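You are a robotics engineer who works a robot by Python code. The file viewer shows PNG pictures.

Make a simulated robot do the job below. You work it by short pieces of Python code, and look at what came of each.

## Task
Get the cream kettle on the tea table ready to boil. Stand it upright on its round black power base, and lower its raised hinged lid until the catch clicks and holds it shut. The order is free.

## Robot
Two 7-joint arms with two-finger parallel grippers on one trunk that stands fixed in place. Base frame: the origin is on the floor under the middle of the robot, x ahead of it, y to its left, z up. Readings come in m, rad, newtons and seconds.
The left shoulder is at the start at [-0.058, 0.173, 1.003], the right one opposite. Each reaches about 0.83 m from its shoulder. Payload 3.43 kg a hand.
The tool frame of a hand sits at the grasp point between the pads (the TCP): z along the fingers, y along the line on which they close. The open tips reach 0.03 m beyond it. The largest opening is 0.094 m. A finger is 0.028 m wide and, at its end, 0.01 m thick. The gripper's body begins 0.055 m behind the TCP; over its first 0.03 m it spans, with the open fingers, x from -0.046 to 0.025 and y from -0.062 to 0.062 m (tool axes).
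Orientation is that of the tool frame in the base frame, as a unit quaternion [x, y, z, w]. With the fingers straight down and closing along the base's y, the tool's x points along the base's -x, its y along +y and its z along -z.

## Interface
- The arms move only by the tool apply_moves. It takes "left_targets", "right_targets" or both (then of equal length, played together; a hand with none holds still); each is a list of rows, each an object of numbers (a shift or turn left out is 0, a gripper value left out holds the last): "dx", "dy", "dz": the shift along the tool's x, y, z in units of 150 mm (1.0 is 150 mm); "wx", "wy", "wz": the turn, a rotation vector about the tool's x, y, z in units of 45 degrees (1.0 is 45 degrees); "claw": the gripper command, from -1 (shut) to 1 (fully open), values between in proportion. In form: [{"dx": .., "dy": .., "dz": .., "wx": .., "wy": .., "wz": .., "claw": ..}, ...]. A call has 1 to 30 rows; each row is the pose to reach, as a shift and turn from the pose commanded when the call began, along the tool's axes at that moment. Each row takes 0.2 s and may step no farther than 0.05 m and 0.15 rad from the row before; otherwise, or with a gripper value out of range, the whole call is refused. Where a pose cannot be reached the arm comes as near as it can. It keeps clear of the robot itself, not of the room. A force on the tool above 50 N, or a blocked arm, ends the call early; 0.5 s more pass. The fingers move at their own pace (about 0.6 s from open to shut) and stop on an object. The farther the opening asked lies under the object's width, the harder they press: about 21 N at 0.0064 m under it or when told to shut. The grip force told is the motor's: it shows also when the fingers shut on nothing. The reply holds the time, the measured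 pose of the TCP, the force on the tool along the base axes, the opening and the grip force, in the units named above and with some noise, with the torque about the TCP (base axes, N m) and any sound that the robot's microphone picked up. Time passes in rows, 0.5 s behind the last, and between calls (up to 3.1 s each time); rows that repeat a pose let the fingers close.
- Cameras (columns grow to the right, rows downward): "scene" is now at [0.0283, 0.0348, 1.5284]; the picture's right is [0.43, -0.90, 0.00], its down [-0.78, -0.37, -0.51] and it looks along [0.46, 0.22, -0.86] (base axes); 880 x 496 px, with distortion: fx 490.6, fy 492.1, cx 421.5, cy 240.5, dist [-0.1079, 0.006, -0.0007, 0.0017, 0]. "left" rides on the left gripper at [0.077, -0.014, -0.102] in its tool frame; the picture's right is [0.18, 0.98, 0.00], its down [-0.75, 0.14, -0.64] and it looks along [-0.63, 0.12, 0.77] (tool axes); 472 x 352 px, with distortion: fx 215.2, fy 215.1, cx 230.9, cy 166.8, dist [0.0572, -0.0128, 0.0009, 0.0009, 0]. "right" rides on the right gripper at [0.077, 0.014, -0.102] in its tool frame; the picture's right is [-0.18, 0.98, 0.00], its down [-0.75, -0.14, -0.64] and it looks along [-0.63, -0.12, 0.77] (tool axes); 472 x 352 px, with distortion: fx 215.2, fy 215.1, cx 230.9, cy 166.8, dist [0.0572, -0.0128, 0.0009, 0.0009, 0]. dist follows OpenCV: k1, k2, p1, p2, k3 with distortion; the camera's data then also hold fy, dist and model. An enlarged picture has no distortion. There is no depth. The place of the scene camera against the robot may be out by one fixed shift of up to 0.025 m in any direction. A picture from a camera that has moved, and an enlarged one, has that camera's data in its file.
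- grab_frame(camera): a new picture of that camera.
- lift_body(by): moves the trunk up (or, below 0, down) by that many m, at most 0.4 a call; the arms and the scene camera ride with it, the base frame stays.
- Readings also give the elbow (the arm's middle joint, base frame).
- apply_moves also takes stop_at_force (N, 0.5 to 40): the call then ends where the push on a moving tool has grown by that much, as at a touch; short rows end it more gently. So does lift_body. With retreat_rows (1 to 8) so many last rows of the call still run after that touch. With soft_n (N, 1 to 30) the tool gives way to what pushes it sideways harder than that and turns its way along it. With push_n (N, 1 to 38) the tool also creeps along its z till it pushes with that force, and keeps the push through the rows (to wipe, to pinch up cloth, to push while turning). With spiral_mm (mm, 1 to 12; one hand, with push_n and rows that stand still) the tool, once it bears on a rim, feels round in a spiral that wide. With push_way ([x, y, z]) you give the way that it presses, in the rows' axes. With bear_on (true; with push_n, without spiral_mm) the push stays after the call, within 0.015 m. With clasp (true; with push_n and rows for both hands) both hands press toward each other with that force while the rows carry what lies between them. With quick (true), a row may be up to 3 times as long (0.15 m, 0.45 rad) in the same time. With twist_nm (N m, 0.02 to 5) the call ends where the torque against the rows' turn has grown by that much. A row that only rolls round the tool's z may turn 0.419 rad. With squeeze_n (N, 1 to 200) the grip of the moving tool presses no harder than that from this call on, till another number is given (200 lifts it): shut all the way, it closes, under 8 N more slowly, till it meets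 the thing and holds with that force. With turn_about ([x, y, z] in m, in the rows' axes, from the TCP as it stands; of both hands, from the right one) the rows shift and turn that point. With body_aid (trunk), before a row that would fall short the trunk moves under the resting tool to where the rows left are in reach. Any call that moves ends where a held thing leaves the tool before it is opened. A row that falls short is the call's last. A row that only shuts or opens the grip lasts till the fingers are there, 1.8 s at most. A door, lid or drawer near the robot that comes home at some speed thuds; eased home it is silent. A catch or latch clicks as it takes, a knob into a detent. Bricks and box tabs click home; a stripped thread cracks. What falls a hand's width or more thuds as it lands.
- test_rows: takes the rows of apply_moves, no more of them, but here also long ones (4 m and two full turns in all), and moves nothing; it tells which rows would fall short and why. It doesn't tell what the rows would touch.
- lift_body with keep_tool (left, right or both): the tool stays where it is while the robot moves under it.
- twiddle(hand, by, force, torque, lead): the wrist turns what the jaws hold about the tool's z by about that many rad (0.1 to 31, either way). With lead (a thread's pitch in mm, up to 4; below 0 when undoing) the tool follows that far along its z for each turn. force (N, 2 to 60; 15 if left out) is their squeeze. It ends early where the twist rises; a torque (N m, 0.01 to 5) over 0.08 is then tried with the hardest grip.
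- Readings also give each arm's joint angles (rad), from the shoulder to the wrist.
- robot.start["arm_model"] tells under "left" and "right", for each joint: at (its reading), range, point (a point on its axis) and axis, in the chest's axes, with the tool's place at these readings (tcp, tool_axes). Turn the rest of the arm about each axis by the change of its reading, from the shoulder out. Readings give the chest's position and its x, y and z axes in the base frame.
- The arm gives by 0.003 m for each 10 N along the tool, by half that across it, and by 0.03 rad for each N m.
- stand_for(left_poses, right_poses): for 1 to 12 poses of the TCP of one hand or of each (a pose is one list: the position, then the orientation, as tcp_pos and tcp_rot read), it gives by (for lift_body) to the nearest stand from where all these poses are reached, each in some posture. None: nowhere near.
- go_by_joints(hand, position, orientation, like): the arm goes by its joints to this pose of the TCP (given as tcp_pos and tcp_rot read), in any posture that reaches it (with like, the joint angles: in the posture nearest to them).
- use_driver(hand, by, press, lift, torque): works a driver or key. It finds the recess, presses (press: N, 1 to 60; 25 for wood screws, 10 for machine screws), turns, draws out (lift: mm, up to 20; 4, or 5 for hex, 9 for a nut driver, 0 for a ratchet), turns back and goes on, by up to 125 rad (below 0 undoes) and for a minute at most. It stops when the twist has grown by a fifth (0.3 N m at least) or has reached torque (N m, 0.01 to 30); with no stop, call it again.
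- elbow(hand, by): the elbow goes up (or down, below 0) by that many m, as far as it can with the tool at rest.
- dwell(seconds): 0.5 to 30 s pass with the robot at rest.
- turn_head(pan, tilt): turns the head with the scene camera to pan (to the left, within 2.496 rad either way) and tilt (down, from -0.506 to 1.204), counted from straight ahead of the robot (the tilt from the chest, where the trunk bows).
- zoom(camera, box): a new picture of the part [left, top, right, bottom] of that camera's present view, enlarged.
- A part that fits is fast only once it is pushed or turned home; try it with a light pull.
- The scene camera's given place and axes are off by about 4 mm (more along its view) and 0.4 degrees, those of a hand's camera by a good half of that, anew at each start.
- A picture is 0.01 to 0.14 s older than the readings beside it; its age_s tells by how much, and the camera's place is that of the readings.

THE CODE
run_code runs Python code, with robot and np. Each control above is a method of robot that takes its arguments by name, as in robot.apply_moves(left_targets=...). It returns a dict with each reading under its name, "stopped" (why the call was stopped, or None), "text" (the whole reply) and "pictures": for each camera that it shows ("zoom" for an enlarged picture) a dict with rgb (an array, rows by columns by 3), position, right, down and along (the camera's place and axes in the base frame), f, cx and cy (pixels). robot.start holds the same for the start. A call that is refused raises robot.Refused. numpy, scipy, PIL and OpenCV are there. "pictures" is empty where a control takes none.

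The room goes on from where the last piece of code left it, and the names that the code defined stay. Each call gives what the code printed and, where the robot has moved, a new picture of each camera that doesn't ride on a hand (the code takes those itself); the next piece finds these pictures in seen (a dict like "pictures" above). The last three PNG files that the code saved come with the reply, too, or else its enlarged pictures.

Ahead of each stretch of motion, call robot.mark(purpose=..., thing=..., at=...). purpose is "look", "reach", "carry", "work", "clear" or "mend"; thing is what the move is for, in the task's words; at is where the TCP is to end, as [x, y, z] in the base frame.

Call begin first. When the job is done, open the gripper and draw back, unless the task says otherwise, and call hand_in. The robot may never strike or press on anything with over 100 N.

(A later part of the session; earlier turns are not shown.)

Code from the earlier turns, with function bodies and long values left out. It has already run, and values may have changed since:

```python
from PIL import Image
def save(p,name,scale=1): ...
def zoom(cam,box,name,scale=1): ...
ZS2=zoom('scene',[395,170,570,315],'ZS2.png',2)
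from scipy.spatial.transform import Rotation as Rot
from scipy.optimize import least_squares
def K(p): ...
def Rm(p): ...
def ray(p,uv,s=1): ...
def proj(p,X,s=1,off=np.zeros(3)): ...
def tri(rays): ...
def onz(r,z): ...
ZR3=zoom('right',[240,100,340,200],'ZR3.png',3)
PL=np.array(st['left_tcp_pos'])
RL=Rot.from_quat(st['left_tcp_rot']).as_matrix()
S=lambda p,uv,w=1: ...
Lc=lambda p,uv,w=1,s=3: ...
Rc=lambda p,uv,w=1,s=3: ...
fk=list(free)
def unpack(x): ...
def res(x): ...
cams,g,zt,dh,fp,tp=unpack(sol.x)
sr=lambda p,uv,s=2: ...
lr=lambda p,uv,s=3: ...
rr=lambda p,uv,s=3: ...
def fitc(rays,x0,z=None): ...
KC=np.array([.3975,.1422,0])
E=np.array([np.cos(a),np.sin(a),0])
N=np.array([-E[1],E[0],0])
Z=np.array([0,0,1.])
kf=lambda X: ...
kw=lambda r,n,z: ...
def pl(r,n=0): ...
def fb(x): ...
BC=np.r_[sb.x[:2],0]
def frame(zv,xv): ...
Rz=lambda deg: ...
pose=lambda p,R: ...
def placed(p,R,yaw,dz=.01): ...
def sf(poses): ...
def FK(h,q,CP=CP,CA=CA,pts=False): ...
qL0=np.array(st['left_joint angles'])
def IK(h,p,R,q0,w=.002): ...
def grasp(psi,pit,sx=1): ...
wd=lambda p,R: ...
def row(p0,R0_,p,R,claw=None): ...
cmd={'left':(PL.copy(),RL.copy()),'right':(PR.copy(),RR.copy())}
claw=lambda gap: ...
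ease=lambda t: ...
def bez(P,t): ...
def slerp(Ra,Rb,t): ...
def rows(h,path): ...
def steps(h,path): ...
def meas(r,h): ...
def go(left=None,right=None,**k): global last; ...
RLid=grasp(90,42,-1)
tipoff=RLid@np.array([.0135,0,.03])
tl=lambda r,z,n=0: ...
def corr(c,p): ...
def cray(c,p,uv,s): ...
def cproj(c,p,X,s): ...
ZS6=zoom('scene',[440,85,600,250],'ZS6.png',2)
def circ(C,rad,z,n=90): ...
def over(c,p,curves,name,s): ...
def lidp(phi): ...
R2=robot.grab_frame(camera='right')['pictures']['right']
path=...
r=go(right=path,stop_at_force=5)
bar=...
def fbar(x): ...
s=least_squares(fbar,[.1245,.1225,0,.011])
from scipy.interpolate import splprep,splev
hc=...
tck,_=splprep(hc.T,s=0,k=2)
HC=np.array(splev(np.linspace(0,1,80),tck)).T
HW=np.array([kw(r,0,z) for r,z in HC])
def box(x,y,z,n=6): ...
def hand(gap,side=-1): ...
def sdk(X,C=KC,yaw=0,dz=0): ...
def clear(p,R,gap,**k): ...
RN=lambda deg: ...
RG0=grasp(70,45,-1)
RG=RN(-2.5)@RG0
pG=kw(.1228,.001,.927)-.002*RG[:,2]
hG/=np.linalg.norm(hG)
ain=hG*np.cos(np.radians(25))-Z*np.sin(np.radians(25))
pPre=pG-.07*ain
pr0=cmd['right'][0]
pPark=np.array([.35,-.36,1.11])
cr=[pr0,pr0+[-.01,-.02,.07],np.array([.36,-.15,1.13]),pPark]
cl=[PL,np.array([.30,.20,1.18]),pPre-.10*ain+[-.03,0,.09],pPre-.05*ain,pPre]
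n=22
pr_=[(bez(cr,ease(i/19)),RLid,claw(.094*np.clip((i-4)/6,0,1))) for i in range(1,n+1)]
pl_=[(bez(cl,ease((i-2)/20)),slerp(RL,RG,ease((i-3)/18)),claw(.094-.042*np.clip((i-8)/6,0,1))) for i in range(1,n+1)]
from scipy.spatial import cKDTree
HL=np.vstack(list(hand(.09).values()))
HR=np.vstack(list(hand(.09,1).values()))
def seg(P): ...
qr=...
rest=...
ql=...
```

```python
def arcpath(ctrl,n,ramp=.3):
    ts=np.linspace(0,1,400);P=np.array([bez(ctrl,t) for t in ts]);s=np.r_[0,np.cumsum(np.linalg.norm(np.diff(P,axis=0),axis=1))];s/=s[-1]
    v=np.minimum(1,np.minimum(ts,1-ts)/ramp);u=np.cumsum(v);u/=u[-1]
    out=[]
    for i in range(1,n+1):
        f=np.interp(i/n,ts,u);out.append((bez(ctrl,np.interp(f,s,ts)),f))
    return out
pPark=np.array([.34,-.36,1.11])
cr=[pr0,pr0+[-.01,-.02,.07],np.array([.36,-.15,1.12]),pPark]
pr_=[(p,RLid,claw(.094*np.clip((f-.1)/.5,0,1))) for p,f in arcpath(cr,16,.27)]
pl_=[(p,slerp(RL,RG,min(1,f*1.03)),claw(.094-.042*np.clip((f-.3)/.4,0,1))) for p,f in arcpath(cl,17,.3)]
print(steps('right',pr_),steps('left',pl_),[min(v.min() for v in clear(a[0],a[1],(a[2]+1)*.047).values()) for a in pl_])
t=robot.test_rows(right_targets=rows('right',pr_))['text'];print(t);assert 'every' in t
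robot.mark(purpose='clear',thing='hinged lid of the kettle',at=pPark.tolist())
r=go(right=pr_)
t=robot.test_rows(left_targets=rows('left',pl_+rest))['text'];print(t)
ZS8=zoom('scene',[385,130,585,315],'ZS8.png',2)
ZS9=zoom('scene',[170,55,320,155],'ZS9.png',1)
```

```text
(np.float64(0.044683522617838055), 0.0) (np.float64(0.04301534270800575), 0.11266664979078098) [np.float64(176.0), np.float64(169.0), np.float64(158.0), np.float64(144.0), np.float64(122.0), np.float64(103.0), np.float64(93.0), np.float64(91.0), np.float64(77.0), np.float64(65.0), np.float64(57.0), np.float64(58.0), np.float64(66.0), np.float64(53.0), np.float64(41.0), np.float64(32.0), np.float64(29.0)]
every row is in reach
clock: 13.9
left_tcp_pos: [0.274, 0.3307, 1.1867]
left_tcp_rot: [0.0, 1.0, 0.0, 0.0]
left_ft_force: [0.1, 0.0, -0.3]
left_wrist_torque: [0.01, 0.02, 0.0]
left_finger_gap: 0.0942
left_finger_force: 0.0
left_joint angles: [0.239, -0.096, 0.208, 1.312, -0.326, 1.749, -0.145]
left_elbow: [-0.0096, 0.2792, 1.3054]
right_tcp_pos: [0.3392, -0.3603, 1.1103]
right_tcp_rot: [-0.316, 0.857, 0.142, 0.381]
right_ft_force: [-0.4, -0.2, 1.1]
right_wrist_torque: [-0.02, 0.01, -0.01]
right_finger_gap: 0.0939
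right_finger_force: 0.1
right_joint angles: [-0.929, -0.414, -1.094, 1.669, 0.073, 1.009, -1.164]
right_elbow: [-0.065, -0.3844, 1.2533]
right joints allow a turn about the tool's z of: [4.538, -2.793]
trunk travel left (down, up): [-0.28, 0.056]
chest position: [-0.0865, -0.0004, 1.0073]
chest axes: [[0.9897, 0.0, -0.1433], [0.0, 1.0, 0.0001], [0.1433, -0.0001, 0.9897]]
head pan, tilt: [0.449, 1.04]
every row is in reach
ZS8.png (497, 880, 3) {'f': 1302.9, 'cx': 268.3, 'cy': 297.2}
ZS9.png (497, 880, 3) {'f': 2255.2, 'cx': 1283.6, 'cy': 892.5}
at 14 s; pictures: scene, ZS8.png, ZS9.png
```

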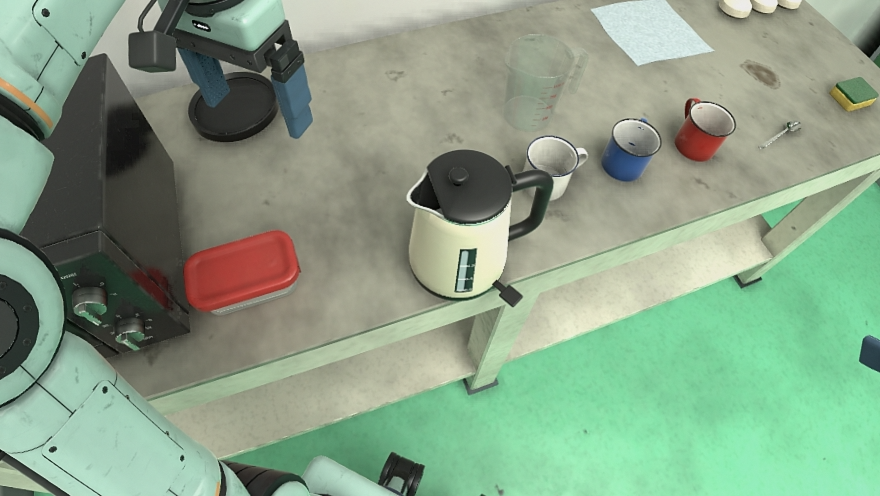

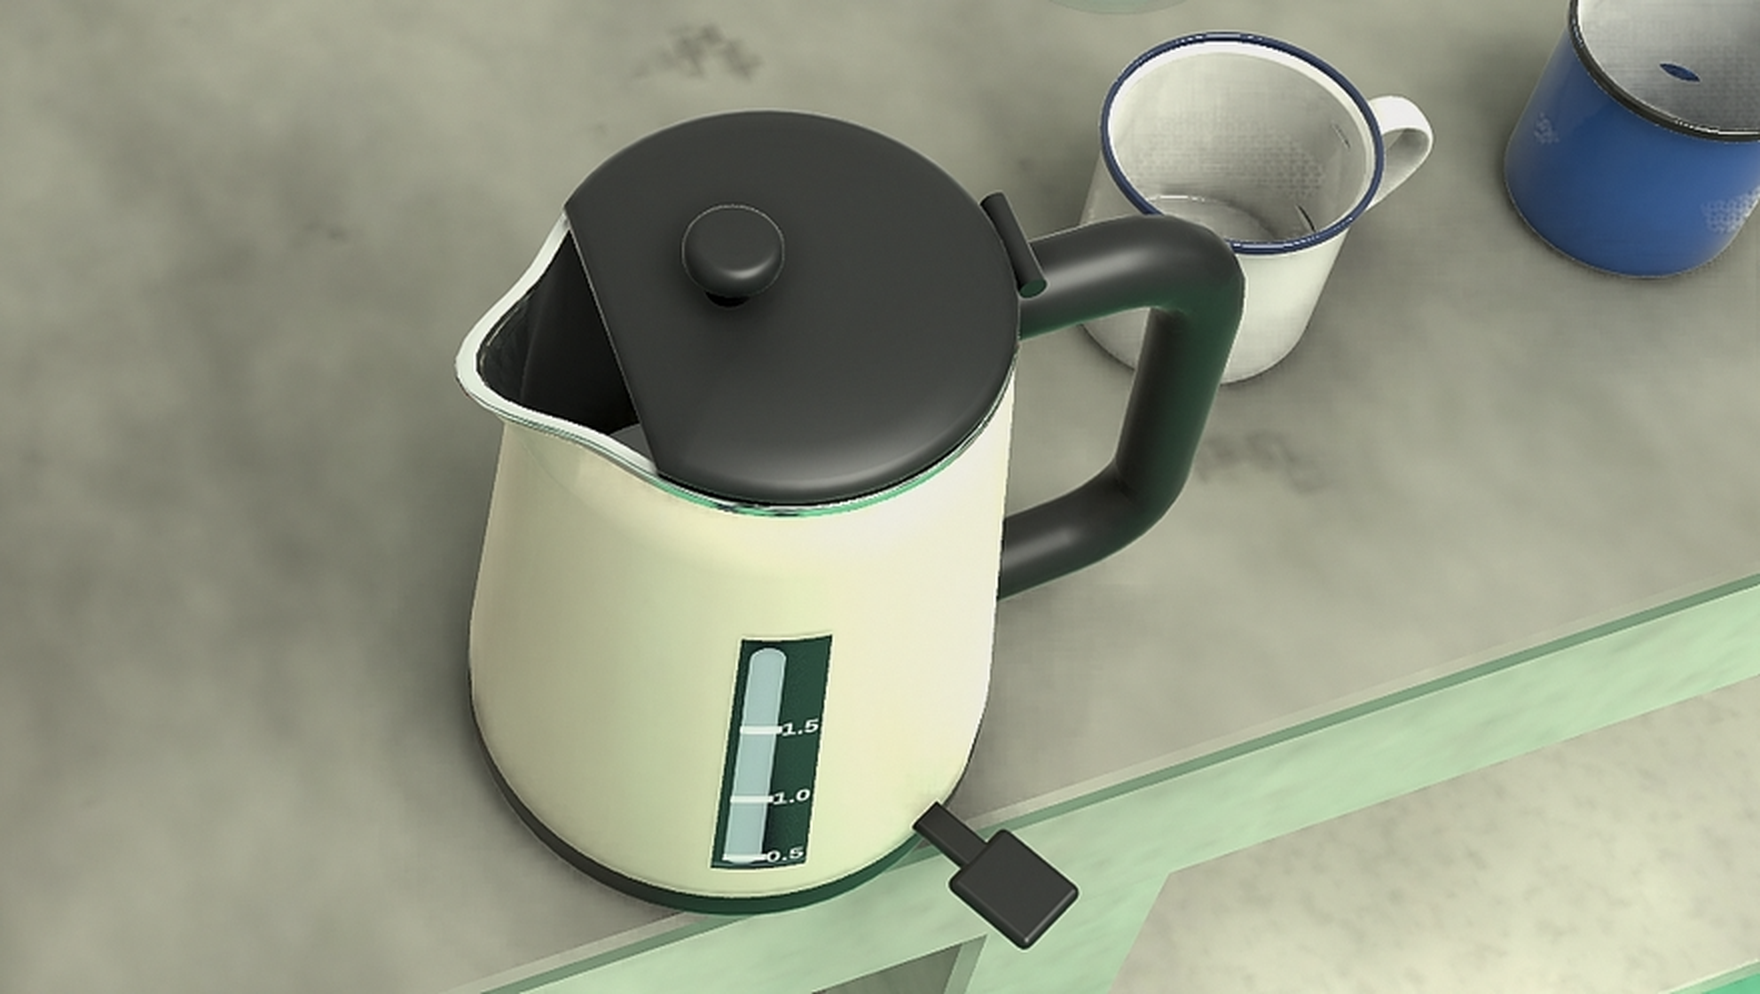

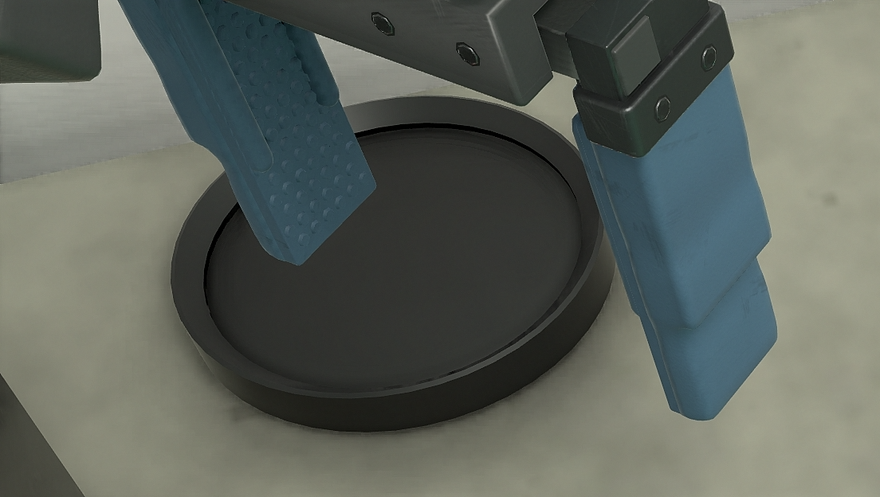

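```python
S1=seen['scene']
R3=robot.grab_frame(camera='right')['pictures']['right'];save(R3,'R3.png',2)
robot.mark(purpose='reach',thing='cream kettle (its handle)',at=pG.tolist())
r=go(left=pl_)
L1=robot.grab_frame(camera='left')['pictures']['left']
over('L',L1,[HW,pG[None],circ(KC,.059,.997)],'L1.png',3)
ZS10=zoom('scene',[170,55,320,155],'ZS10.png',2)
```

```text
clock: 17.6
left_tcp_pos: [0.4465, -0.0075, 0.9574]
left_tcp_rot: [-0.475, 0.794, 0.176, 0.335]
left_ft_force: [0.2, 0.4, 1.0]
left_wrist_torque: [-0.01, 0.03, -0.03]
left_finger_gap: 0.0517
left_finger_force: 0.1
left_joint angles: [-0.449, 0.894, 0.421, 1.312, -1.389, 1.655, 2.222]
left_elbow: [0.2067, 0.1087, 1.1783]
right_tcp_pos: [0.3394, -0.3602, 1.1103]
right_tcp_rot: [-0.316, 0.857, 0.142, 0.381]
right_ft_force: [0.0, -0.2, -0.2]
right_wrist_torque: [0.0, 0.0, 0.02]
right_finger_gap: 0.0939
right_finger_force: 0.0
right_joint angles: [-0.929, -0.412, -1.093, 1.667, 0.073, 1.009, -1.162]
right_elbow: [-0.065, -0.3844, 1.2533]
left joints allow a turn about the tool's z of: [5.236, -0.698]
trunk travel left (down, up): [-0.28, 0.056]
chest position: [-0.0866, -0.0003, 1.0069]
chest axes: [[0.9896, 0.0, -0.1437], [0.0, 1.0, 0.0], [0.1437, 0.0, 0.9896]]
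head pan, tilt: [0.449, 1.04]
ZS10.png (497, 880, 3) {'f': 2255.2, 'cx': 1283.6, 'cy': 892.5}
at 18 s; pictures: scene, R3.png, L1.png, ZS10.png
```

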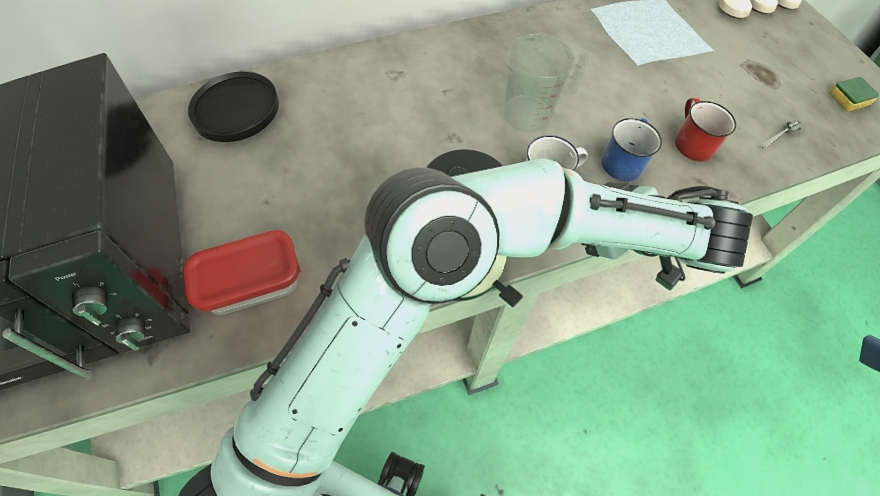

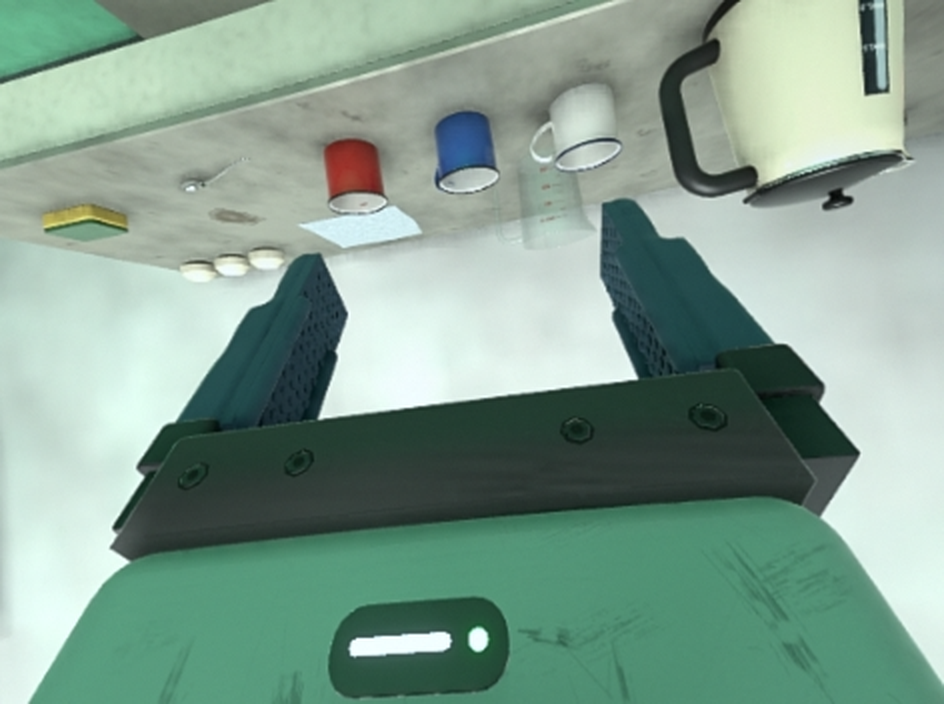

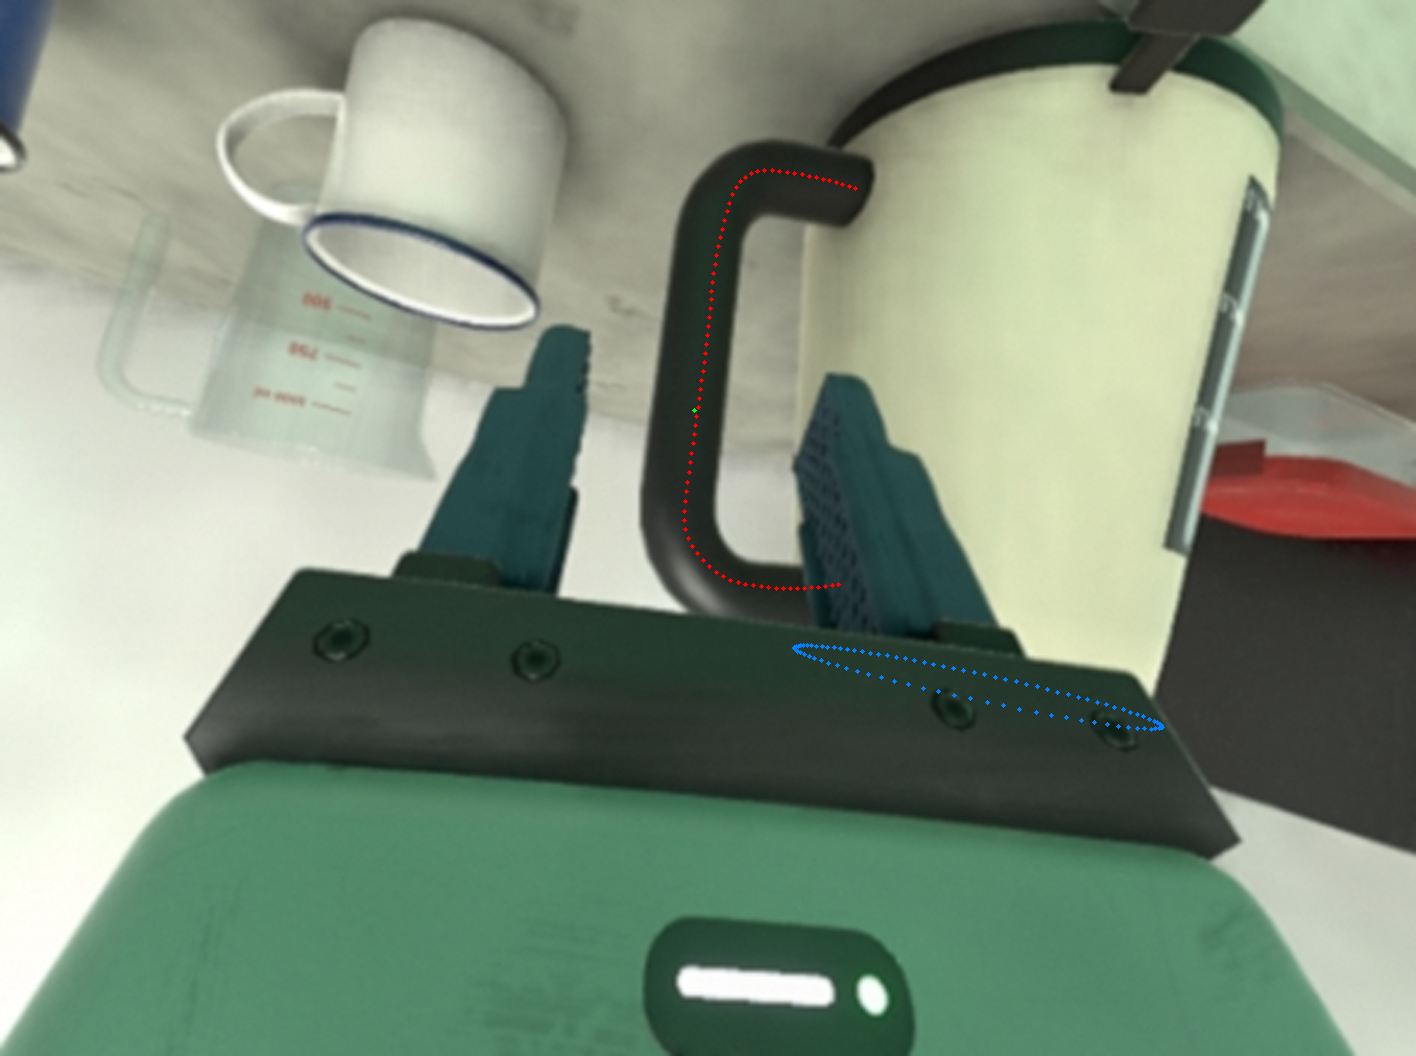

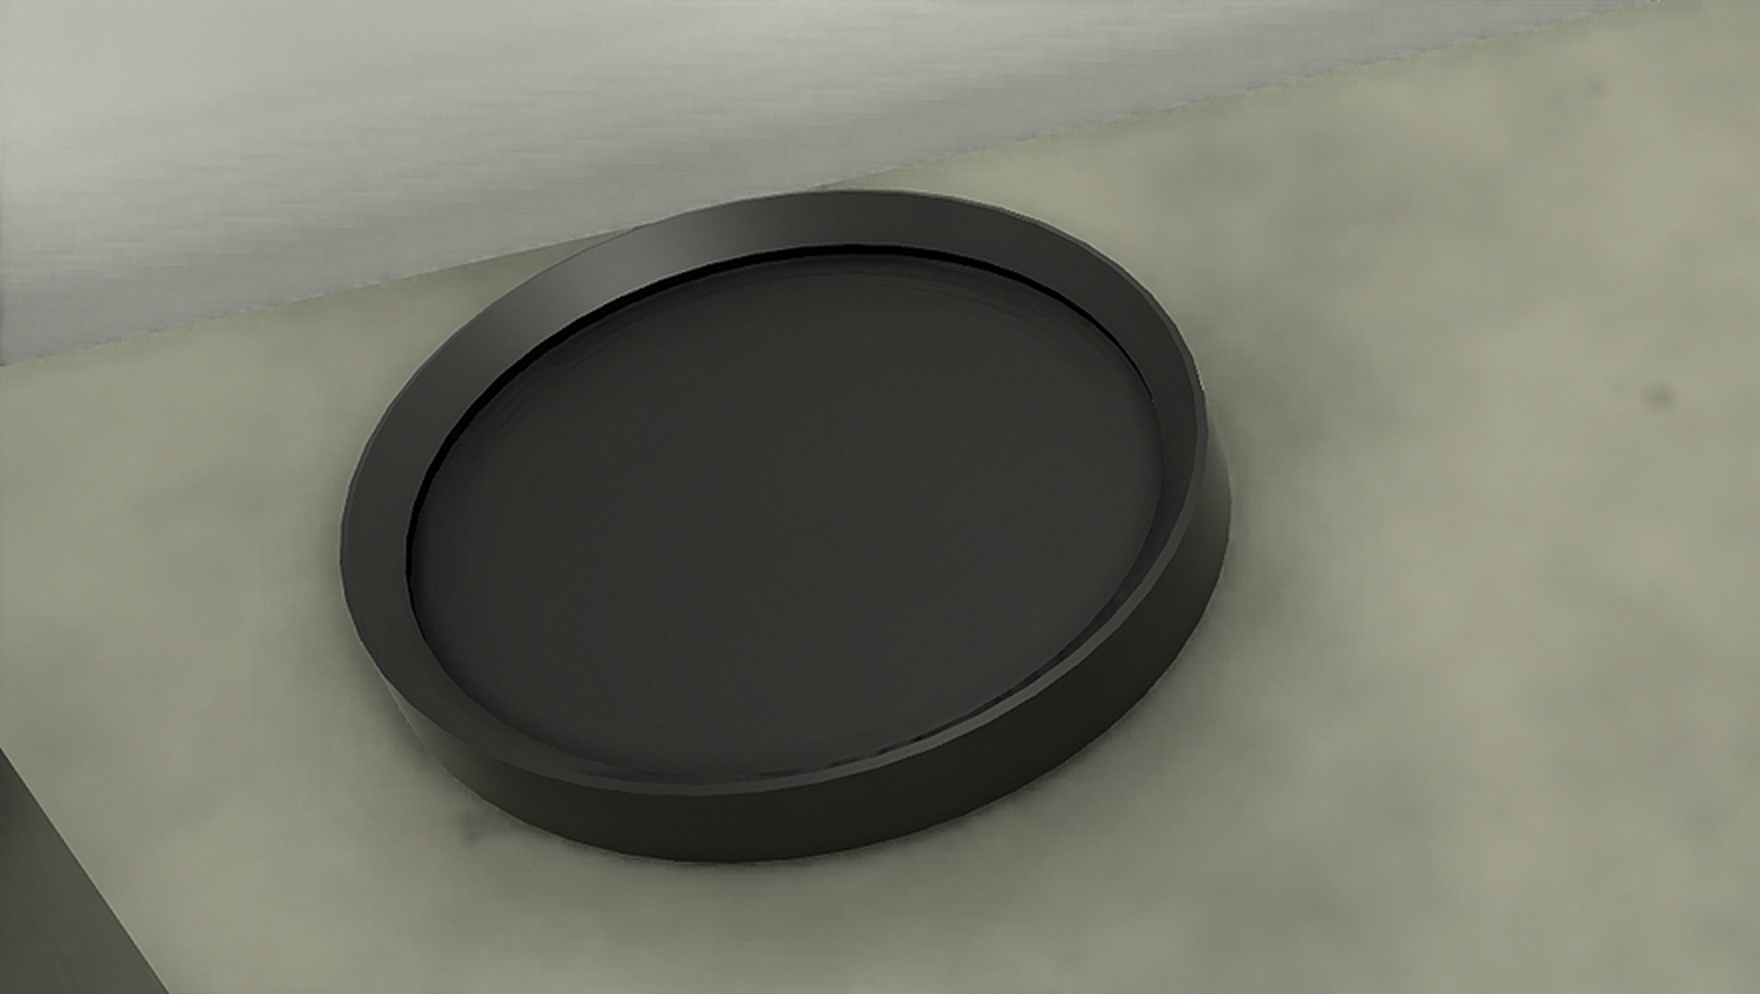

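```python
pG=kw(.1238,.001,.930)-.001*RG[:,2]
p0=cmd['left'][0]
path=[(p0+(pG-p0)*ease(i/6),RG,claw(.052)) for i in range(1,7)]
print([clear(a[0],a[1],.052)['fing'] for a in path])
path+=[(pG,RG,-1.0)]
r=go(left=path)
L2=robot.grab_frame(camera='left')['pictures']['left'];save(L2,'L2.png',3)
R4=robot.grab_frame(camera='right')['pictures']['right'];save(R4,'R4.png',2)
G_meas=meas(r,'left')
```

```text
[array([41., 26.]), array([33., 18.]), array([24., 12.]), array([17., 12.]), array([13., 12.]), array([11., 11.])]
clock: 20.1
left_tcp_pos: [0.4779, 0.048, 0.9297]
left_tcp_rot: [-0.477, 0.793, 0.176, 0.335]
left_ft_force: [-1.6, 1.5, 0.0]
left_wrist_torque: [-0.02, -0.05, 0.0]
left_finger_gap: 0.0272
left_finger_force: 20.6
left_joint angles: [-0.339, 0.869, 0.374, 1.353, -1.429, 1.529, 2.189]
left_elbow: [0.2176, 0.1401, 1.1692]
right_tcp_pos: [0.3391, -0.3599, 1.1104]
right_tcp_rot: [-0.316, 0.857, 0.141, 0.382]
right_ft_force: [-0.6, -0.3, -0.1]
right_wrist_torque: [0.02, 0.0, 0.01]
right_finger_gap: 0.0939
right_finger_force: 0.1
right_joint angles: [-0.929, -0.412, -1.093, 1.667, 0.073, 1.009, -1.162]
right_elbow: [-0.065, -0.3844, 1.2533]
left joints allow a turn about the tool's z of: [5.061, -0.873]
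trunk travel left (down, up): [-0.28, 0.056]
chest position: [-0.0868, -0.0001, 1.0069]
chest axes: [[0.9897, 0.0, -0.1435], [0.0, 1.0, -0.0002], [0.1435, 0.0002, 0.9897]]
head pan, tilt: [0.449, 1.04]
at 20 s; pictures: scene, L2.png, R4.png
```

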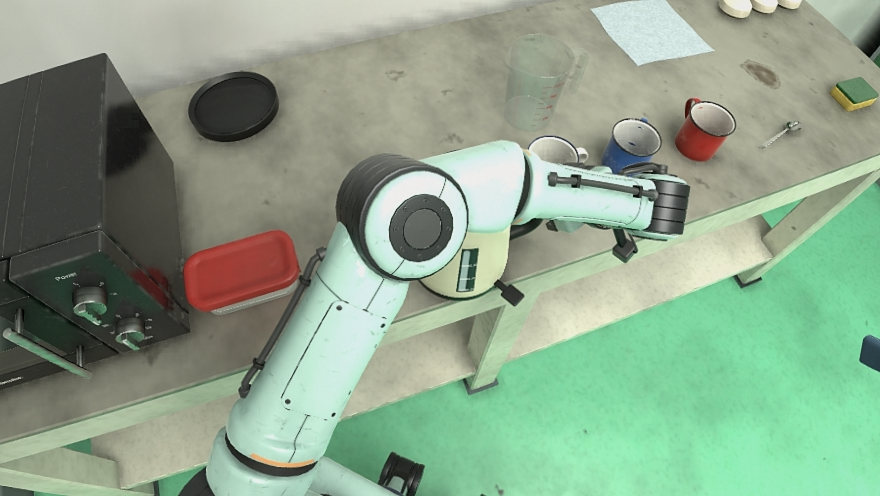

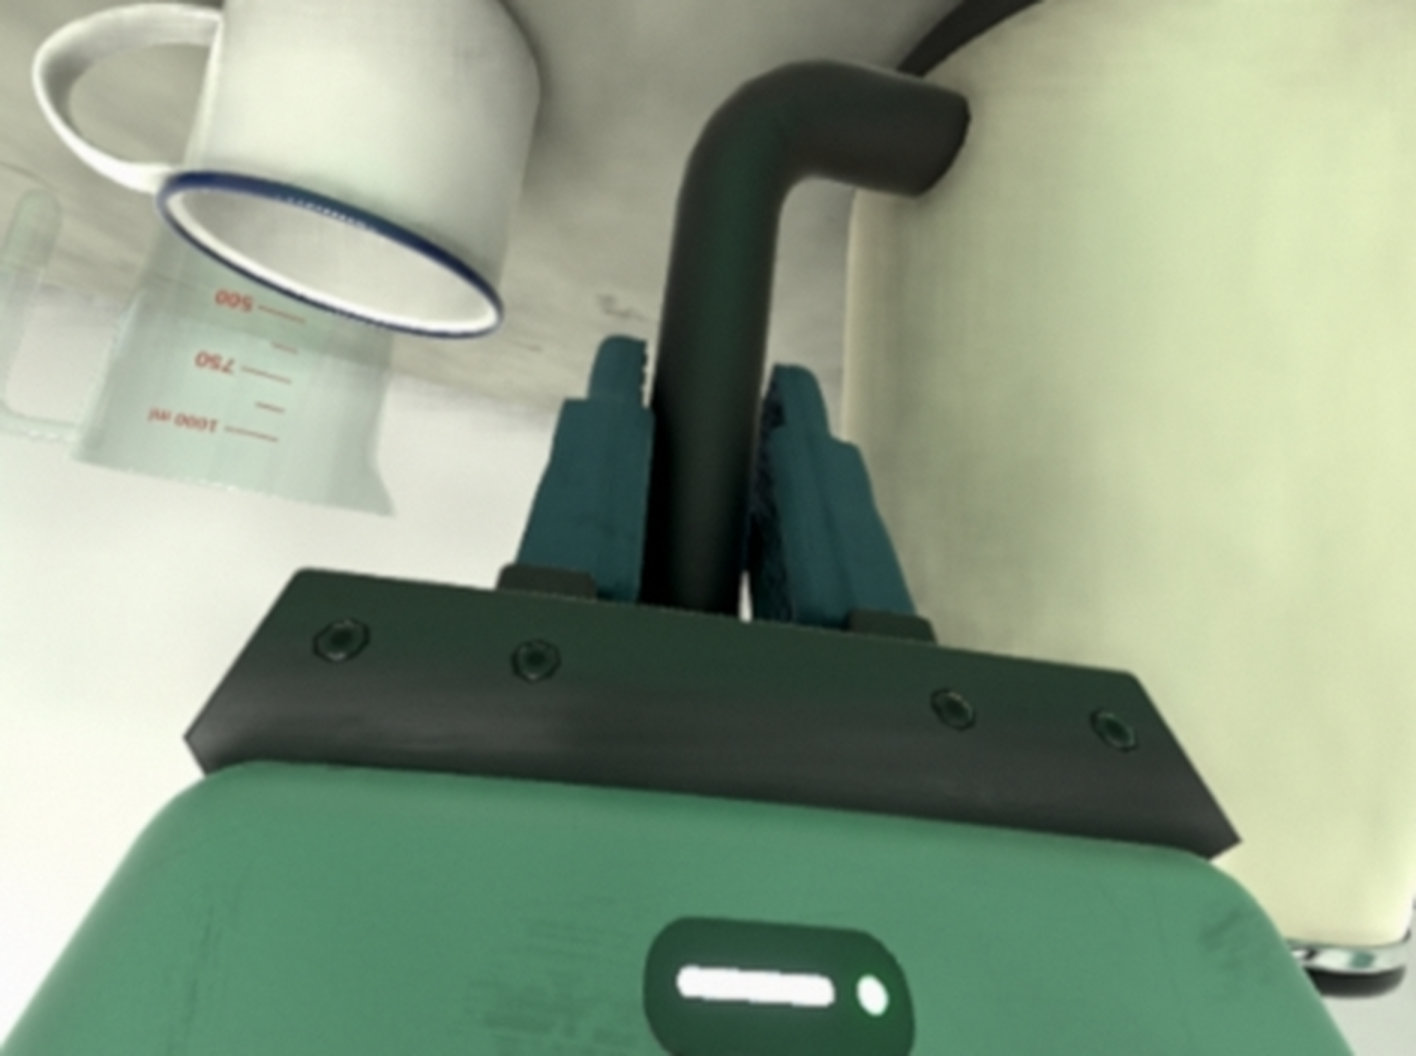

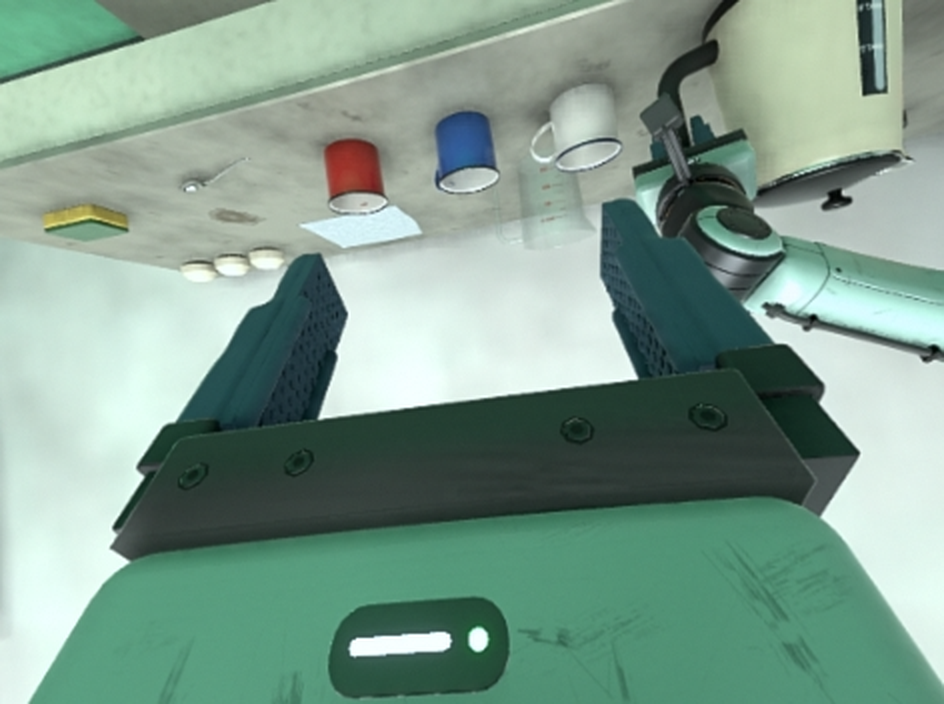

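```python
ZS11=zoom('scene',[395,190,570,315],'ZS11.png',2)
ZR11=robot.zoom(camera='right',box=[320,0,472,120])['pictures']['zoom']
YAW=-48
pEnd=placed(pG,RG0,YAW,.011)[0]
robot.mark(purpose='carry',thing='cream kettle',at=pEnd.tolist())
pU=pG+[.003,.003,.04]
path=[(pG+(pU-pG)*ease(i/7),slerp(RG,RG0,ease(i/5))) for i in range(1,8)]
r=go(left=path)
L3=robot.grab_frame(camera='left')['pictures']['left'];save(L3,'L3.png',3)
ZS12=zoom('scene',[395,190,570,315],'ZS12.png',2)
ZR12=robot.zoom(camera='right',box=[320,0,472,120])['pictures']['zoom']
Image.fromarray(np.hstack([ZR11['rgb'],ZR12['rgb']])).resize((1888,702),Image.LANCZOS).save('ZR12.png')
```

```text
ZS11.png (497, 880, 3) {'f': 1936.5, 'cx': 196.1, 'cy': 200.6}
clock: 22.3
left_tcp_pos: [0.4817, 0.0504, 0.9701]
left_tcp_rot: [-0.469, 0.797, 0.189, 0.331]
left_ft_force: [0.0, 0.0, -11.2]
left_wrist_torque: [-0.55, -0.73, -0.08]
left_finger_gap: 0.033
left_finger_force: 21.1
left_joint angles: [-0.346, 0.846, 0.422, 1.269, -1.426, 1.621, 2.072]
left_elbow: [0.2139, 0.1404, 1.1809]
right_tcp_pos: [0.3398, -0.3602, 1.1097]
right_tcp_rot: [-0.316, 0.857, 0.141, 0.381]
right_ft_force: [-0.5, -0.2, 0.7]
right_wrist_torque: [0.02, -0.02, -0.02]
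right_finger_gap: 0.0939
right_finger_force: 0.0
right_joint angles: [-0.927, -0.412, -1.093, 1.669, 0.072, 1.009, -1.162]
right_elbow: [-0.065, -0.3844, 1.2533]
left joints allow a turn about the tool's z of: [5.061, -0.873]
trunk travel left (down, up): [-0.28, 0.056]
chest position: [-0.0873, -0.0008, 1.0067]
chest axes: [[0.9896, 0.0, -0.1437], [0.0, 1.0, 0.0], [0.1437, 0.0, 0.9896]]
head pan, tilt: [0.449, 1.04]
ZS12.png (497, 880, 3) {'f': 1936.5, 'cx': 196.1, 'cy': 200.6}
at 22 s; pictures: scene, L3.png, ZS12.png, ZR12.png
```

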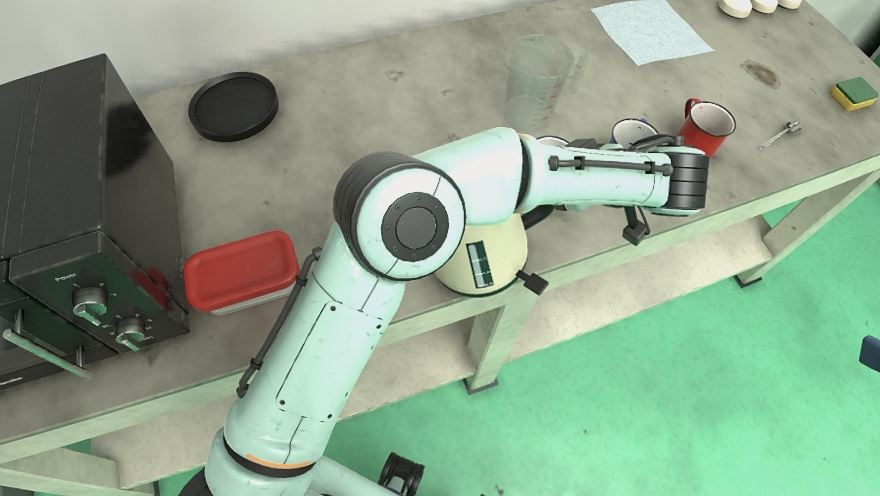

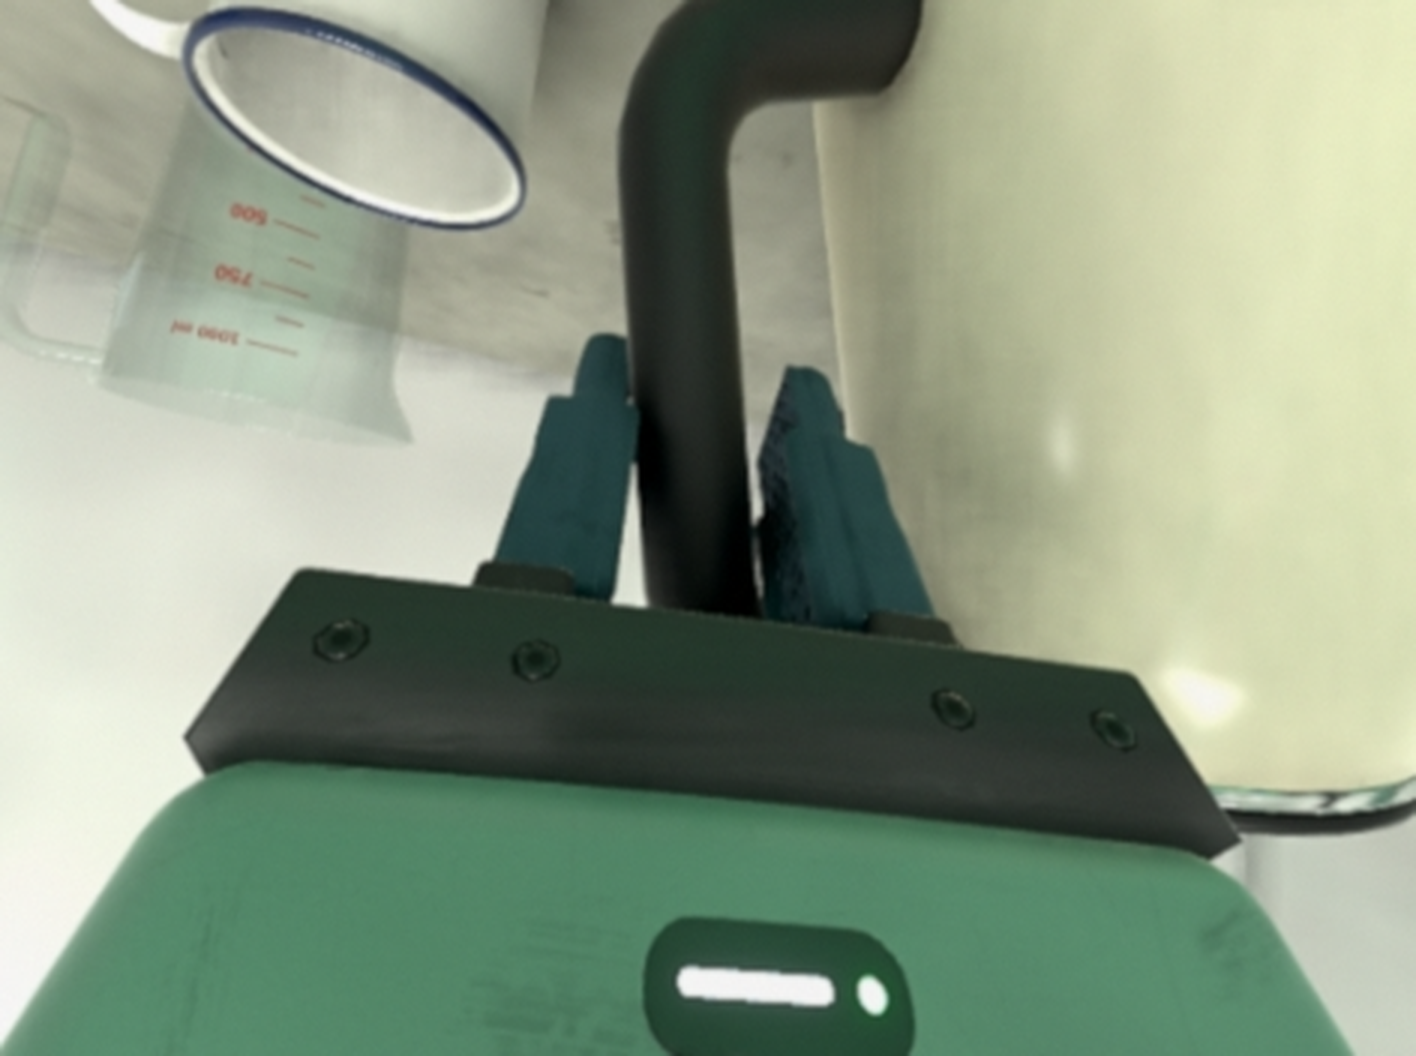

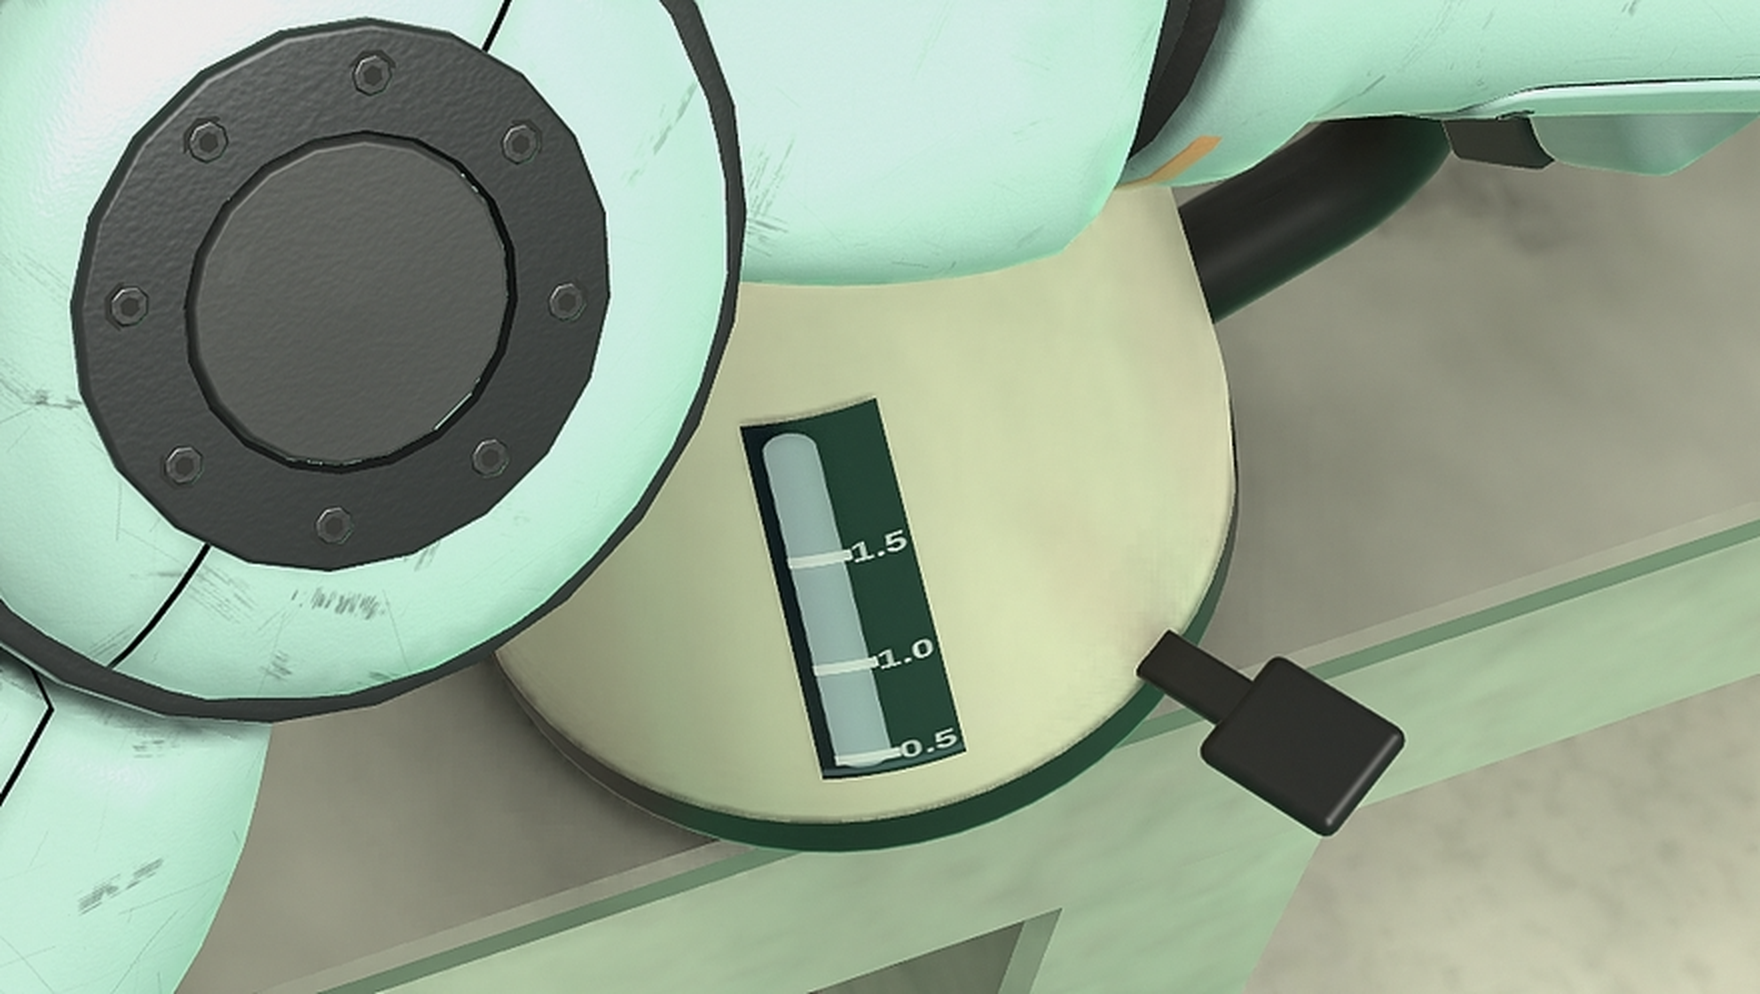

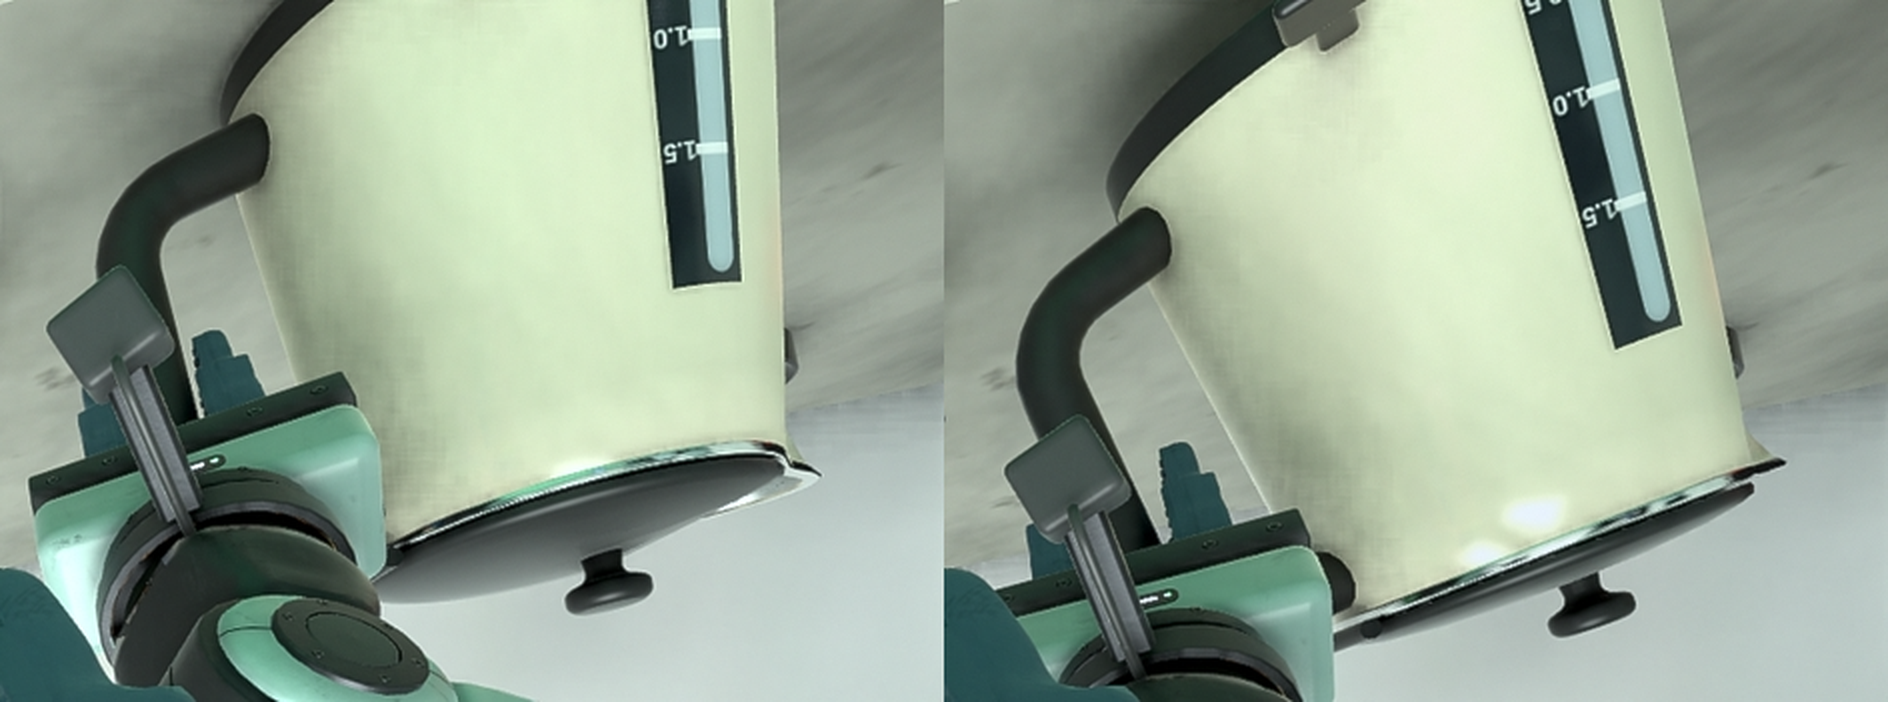

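```python
FP=dict(zip(fk,fp));FP.pop('mw');FP.pop('foot1')
FP['knob']=kw(-.0126,0,1.0215);FP['spout']=np.array([.3442,.2032,.9959])
def kpose(obs,x0=np.zeros(6),prior=None):
    C0=KC+.804*Z
    def f(x):
        Rk_=Rot.from_rotvec(x[3:]).as_matrix();r=[]
        for k,(o,d) in obs:
            v=C0+x[:3]+Rk_@(FP[k]-C0)-o;r.extend((v/np.linalg.norm(v)-d)/.001)
        if prior is not None: r.extend(prior(C0+x[:3],Rk_))
        return r
    s=least_squares(f,x0);Rk_=Rot.from_rotvec(s.x[3:]).as_matrix()
    return C0+s.x[:3],Rk_,np.abs(s.fun).max()
obs=[(k,sr(ZS12,u)) for k,u in dict(wTL=(740,427),wTR=(876,398),wBL=(823,780),wBR=(967,751),st1=(1169,630),st2=(1137,672),pad=(1302,742)).items()]+[(k,rr(ZR12,u,2)) for k,u in dict(wTL=(738,324),wTR=(671,349),knob=(648,614)).items()]
C,Rk_,e=kpose(obs);print(C,kf(C),e)
rv=np.degrees(Rot.from_matrix(Rk_).as_rotvec());print('rot about E,N,Z',rv@E,rv@N,rv[2])
ft=C+(circ([0,0],.078,0))@Rk_.T;i=ft[:,2].argmin();print('lowest',ft[i],kf(ft[i]))
pm,Rmm=meas(r,'left')
tok=lambda X:kf(KC+.804*Z+Rk_.T@(X-C))
print('tcp in kettle',tok(pm),'tcp',kf(pm))
for zc in(.05,.07,.09):
    for rc in(0,.008):
        com=C+Rk_@(rc*E+zc*Z);Lc_=-(com-pm)@E;Lf=-(ft[i]-pm)@E
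        Ff=(Lc_*11.2-.914)/(Lf-Lc_);print(zc,rc,Lc_,Lf,'table',Ff,'W',11.2+Ff)
ZL13=zoom('left',[150,90,330,225],'ZL13.png',3)
over('S',ZS12,[ft],'ZS12o.png',2)
```

```text
[0.41   0.1111 0.8219] [ 0.0317 -0.0107  0.8219] 1.8261826879619192
rot about E,N,Z -4.710056538294459 -11.640063113784782 3.3402475157307876
lowest [0.3859 0.1834 0.8049] [-0.0388  0.018   0.8049]
tcp in kettle [ 0.1212 -0.0029  0.9309] tcp [0.1245 0.004  0.9701]
0.05 0 0.1029696479162464 0.16326080594964115 table 3.9684103683899283 W 15.168410368389928
0.05 0.008 0.09514756995001095 0.16326080594964115 table 2.226480378071391 W 13.42648037807139
0.07 0 0.10704577797366412 0.16326080594964115 table 5.068265970209832 W 16.268265970209832
0.07 0.008 0.09922370000742864 0.16326080594964115 table 3.0811111336175996 W 14.2811111336176
0.09 0 0.11112190803108184 0.16326080594964115 table 6.340091239835139 W 17.54009123983514
0.09 0.008 0.10329983006484636 0.16326080594964115 table 4.0519369997093335 W 15.251936999709333
ZL13.png (351, 472, 3) {'f': 562.4, 'cx': 213.0, 'cy': 199.4}
at 22 s; pictures: ZL13.png, ZS12o.png
```

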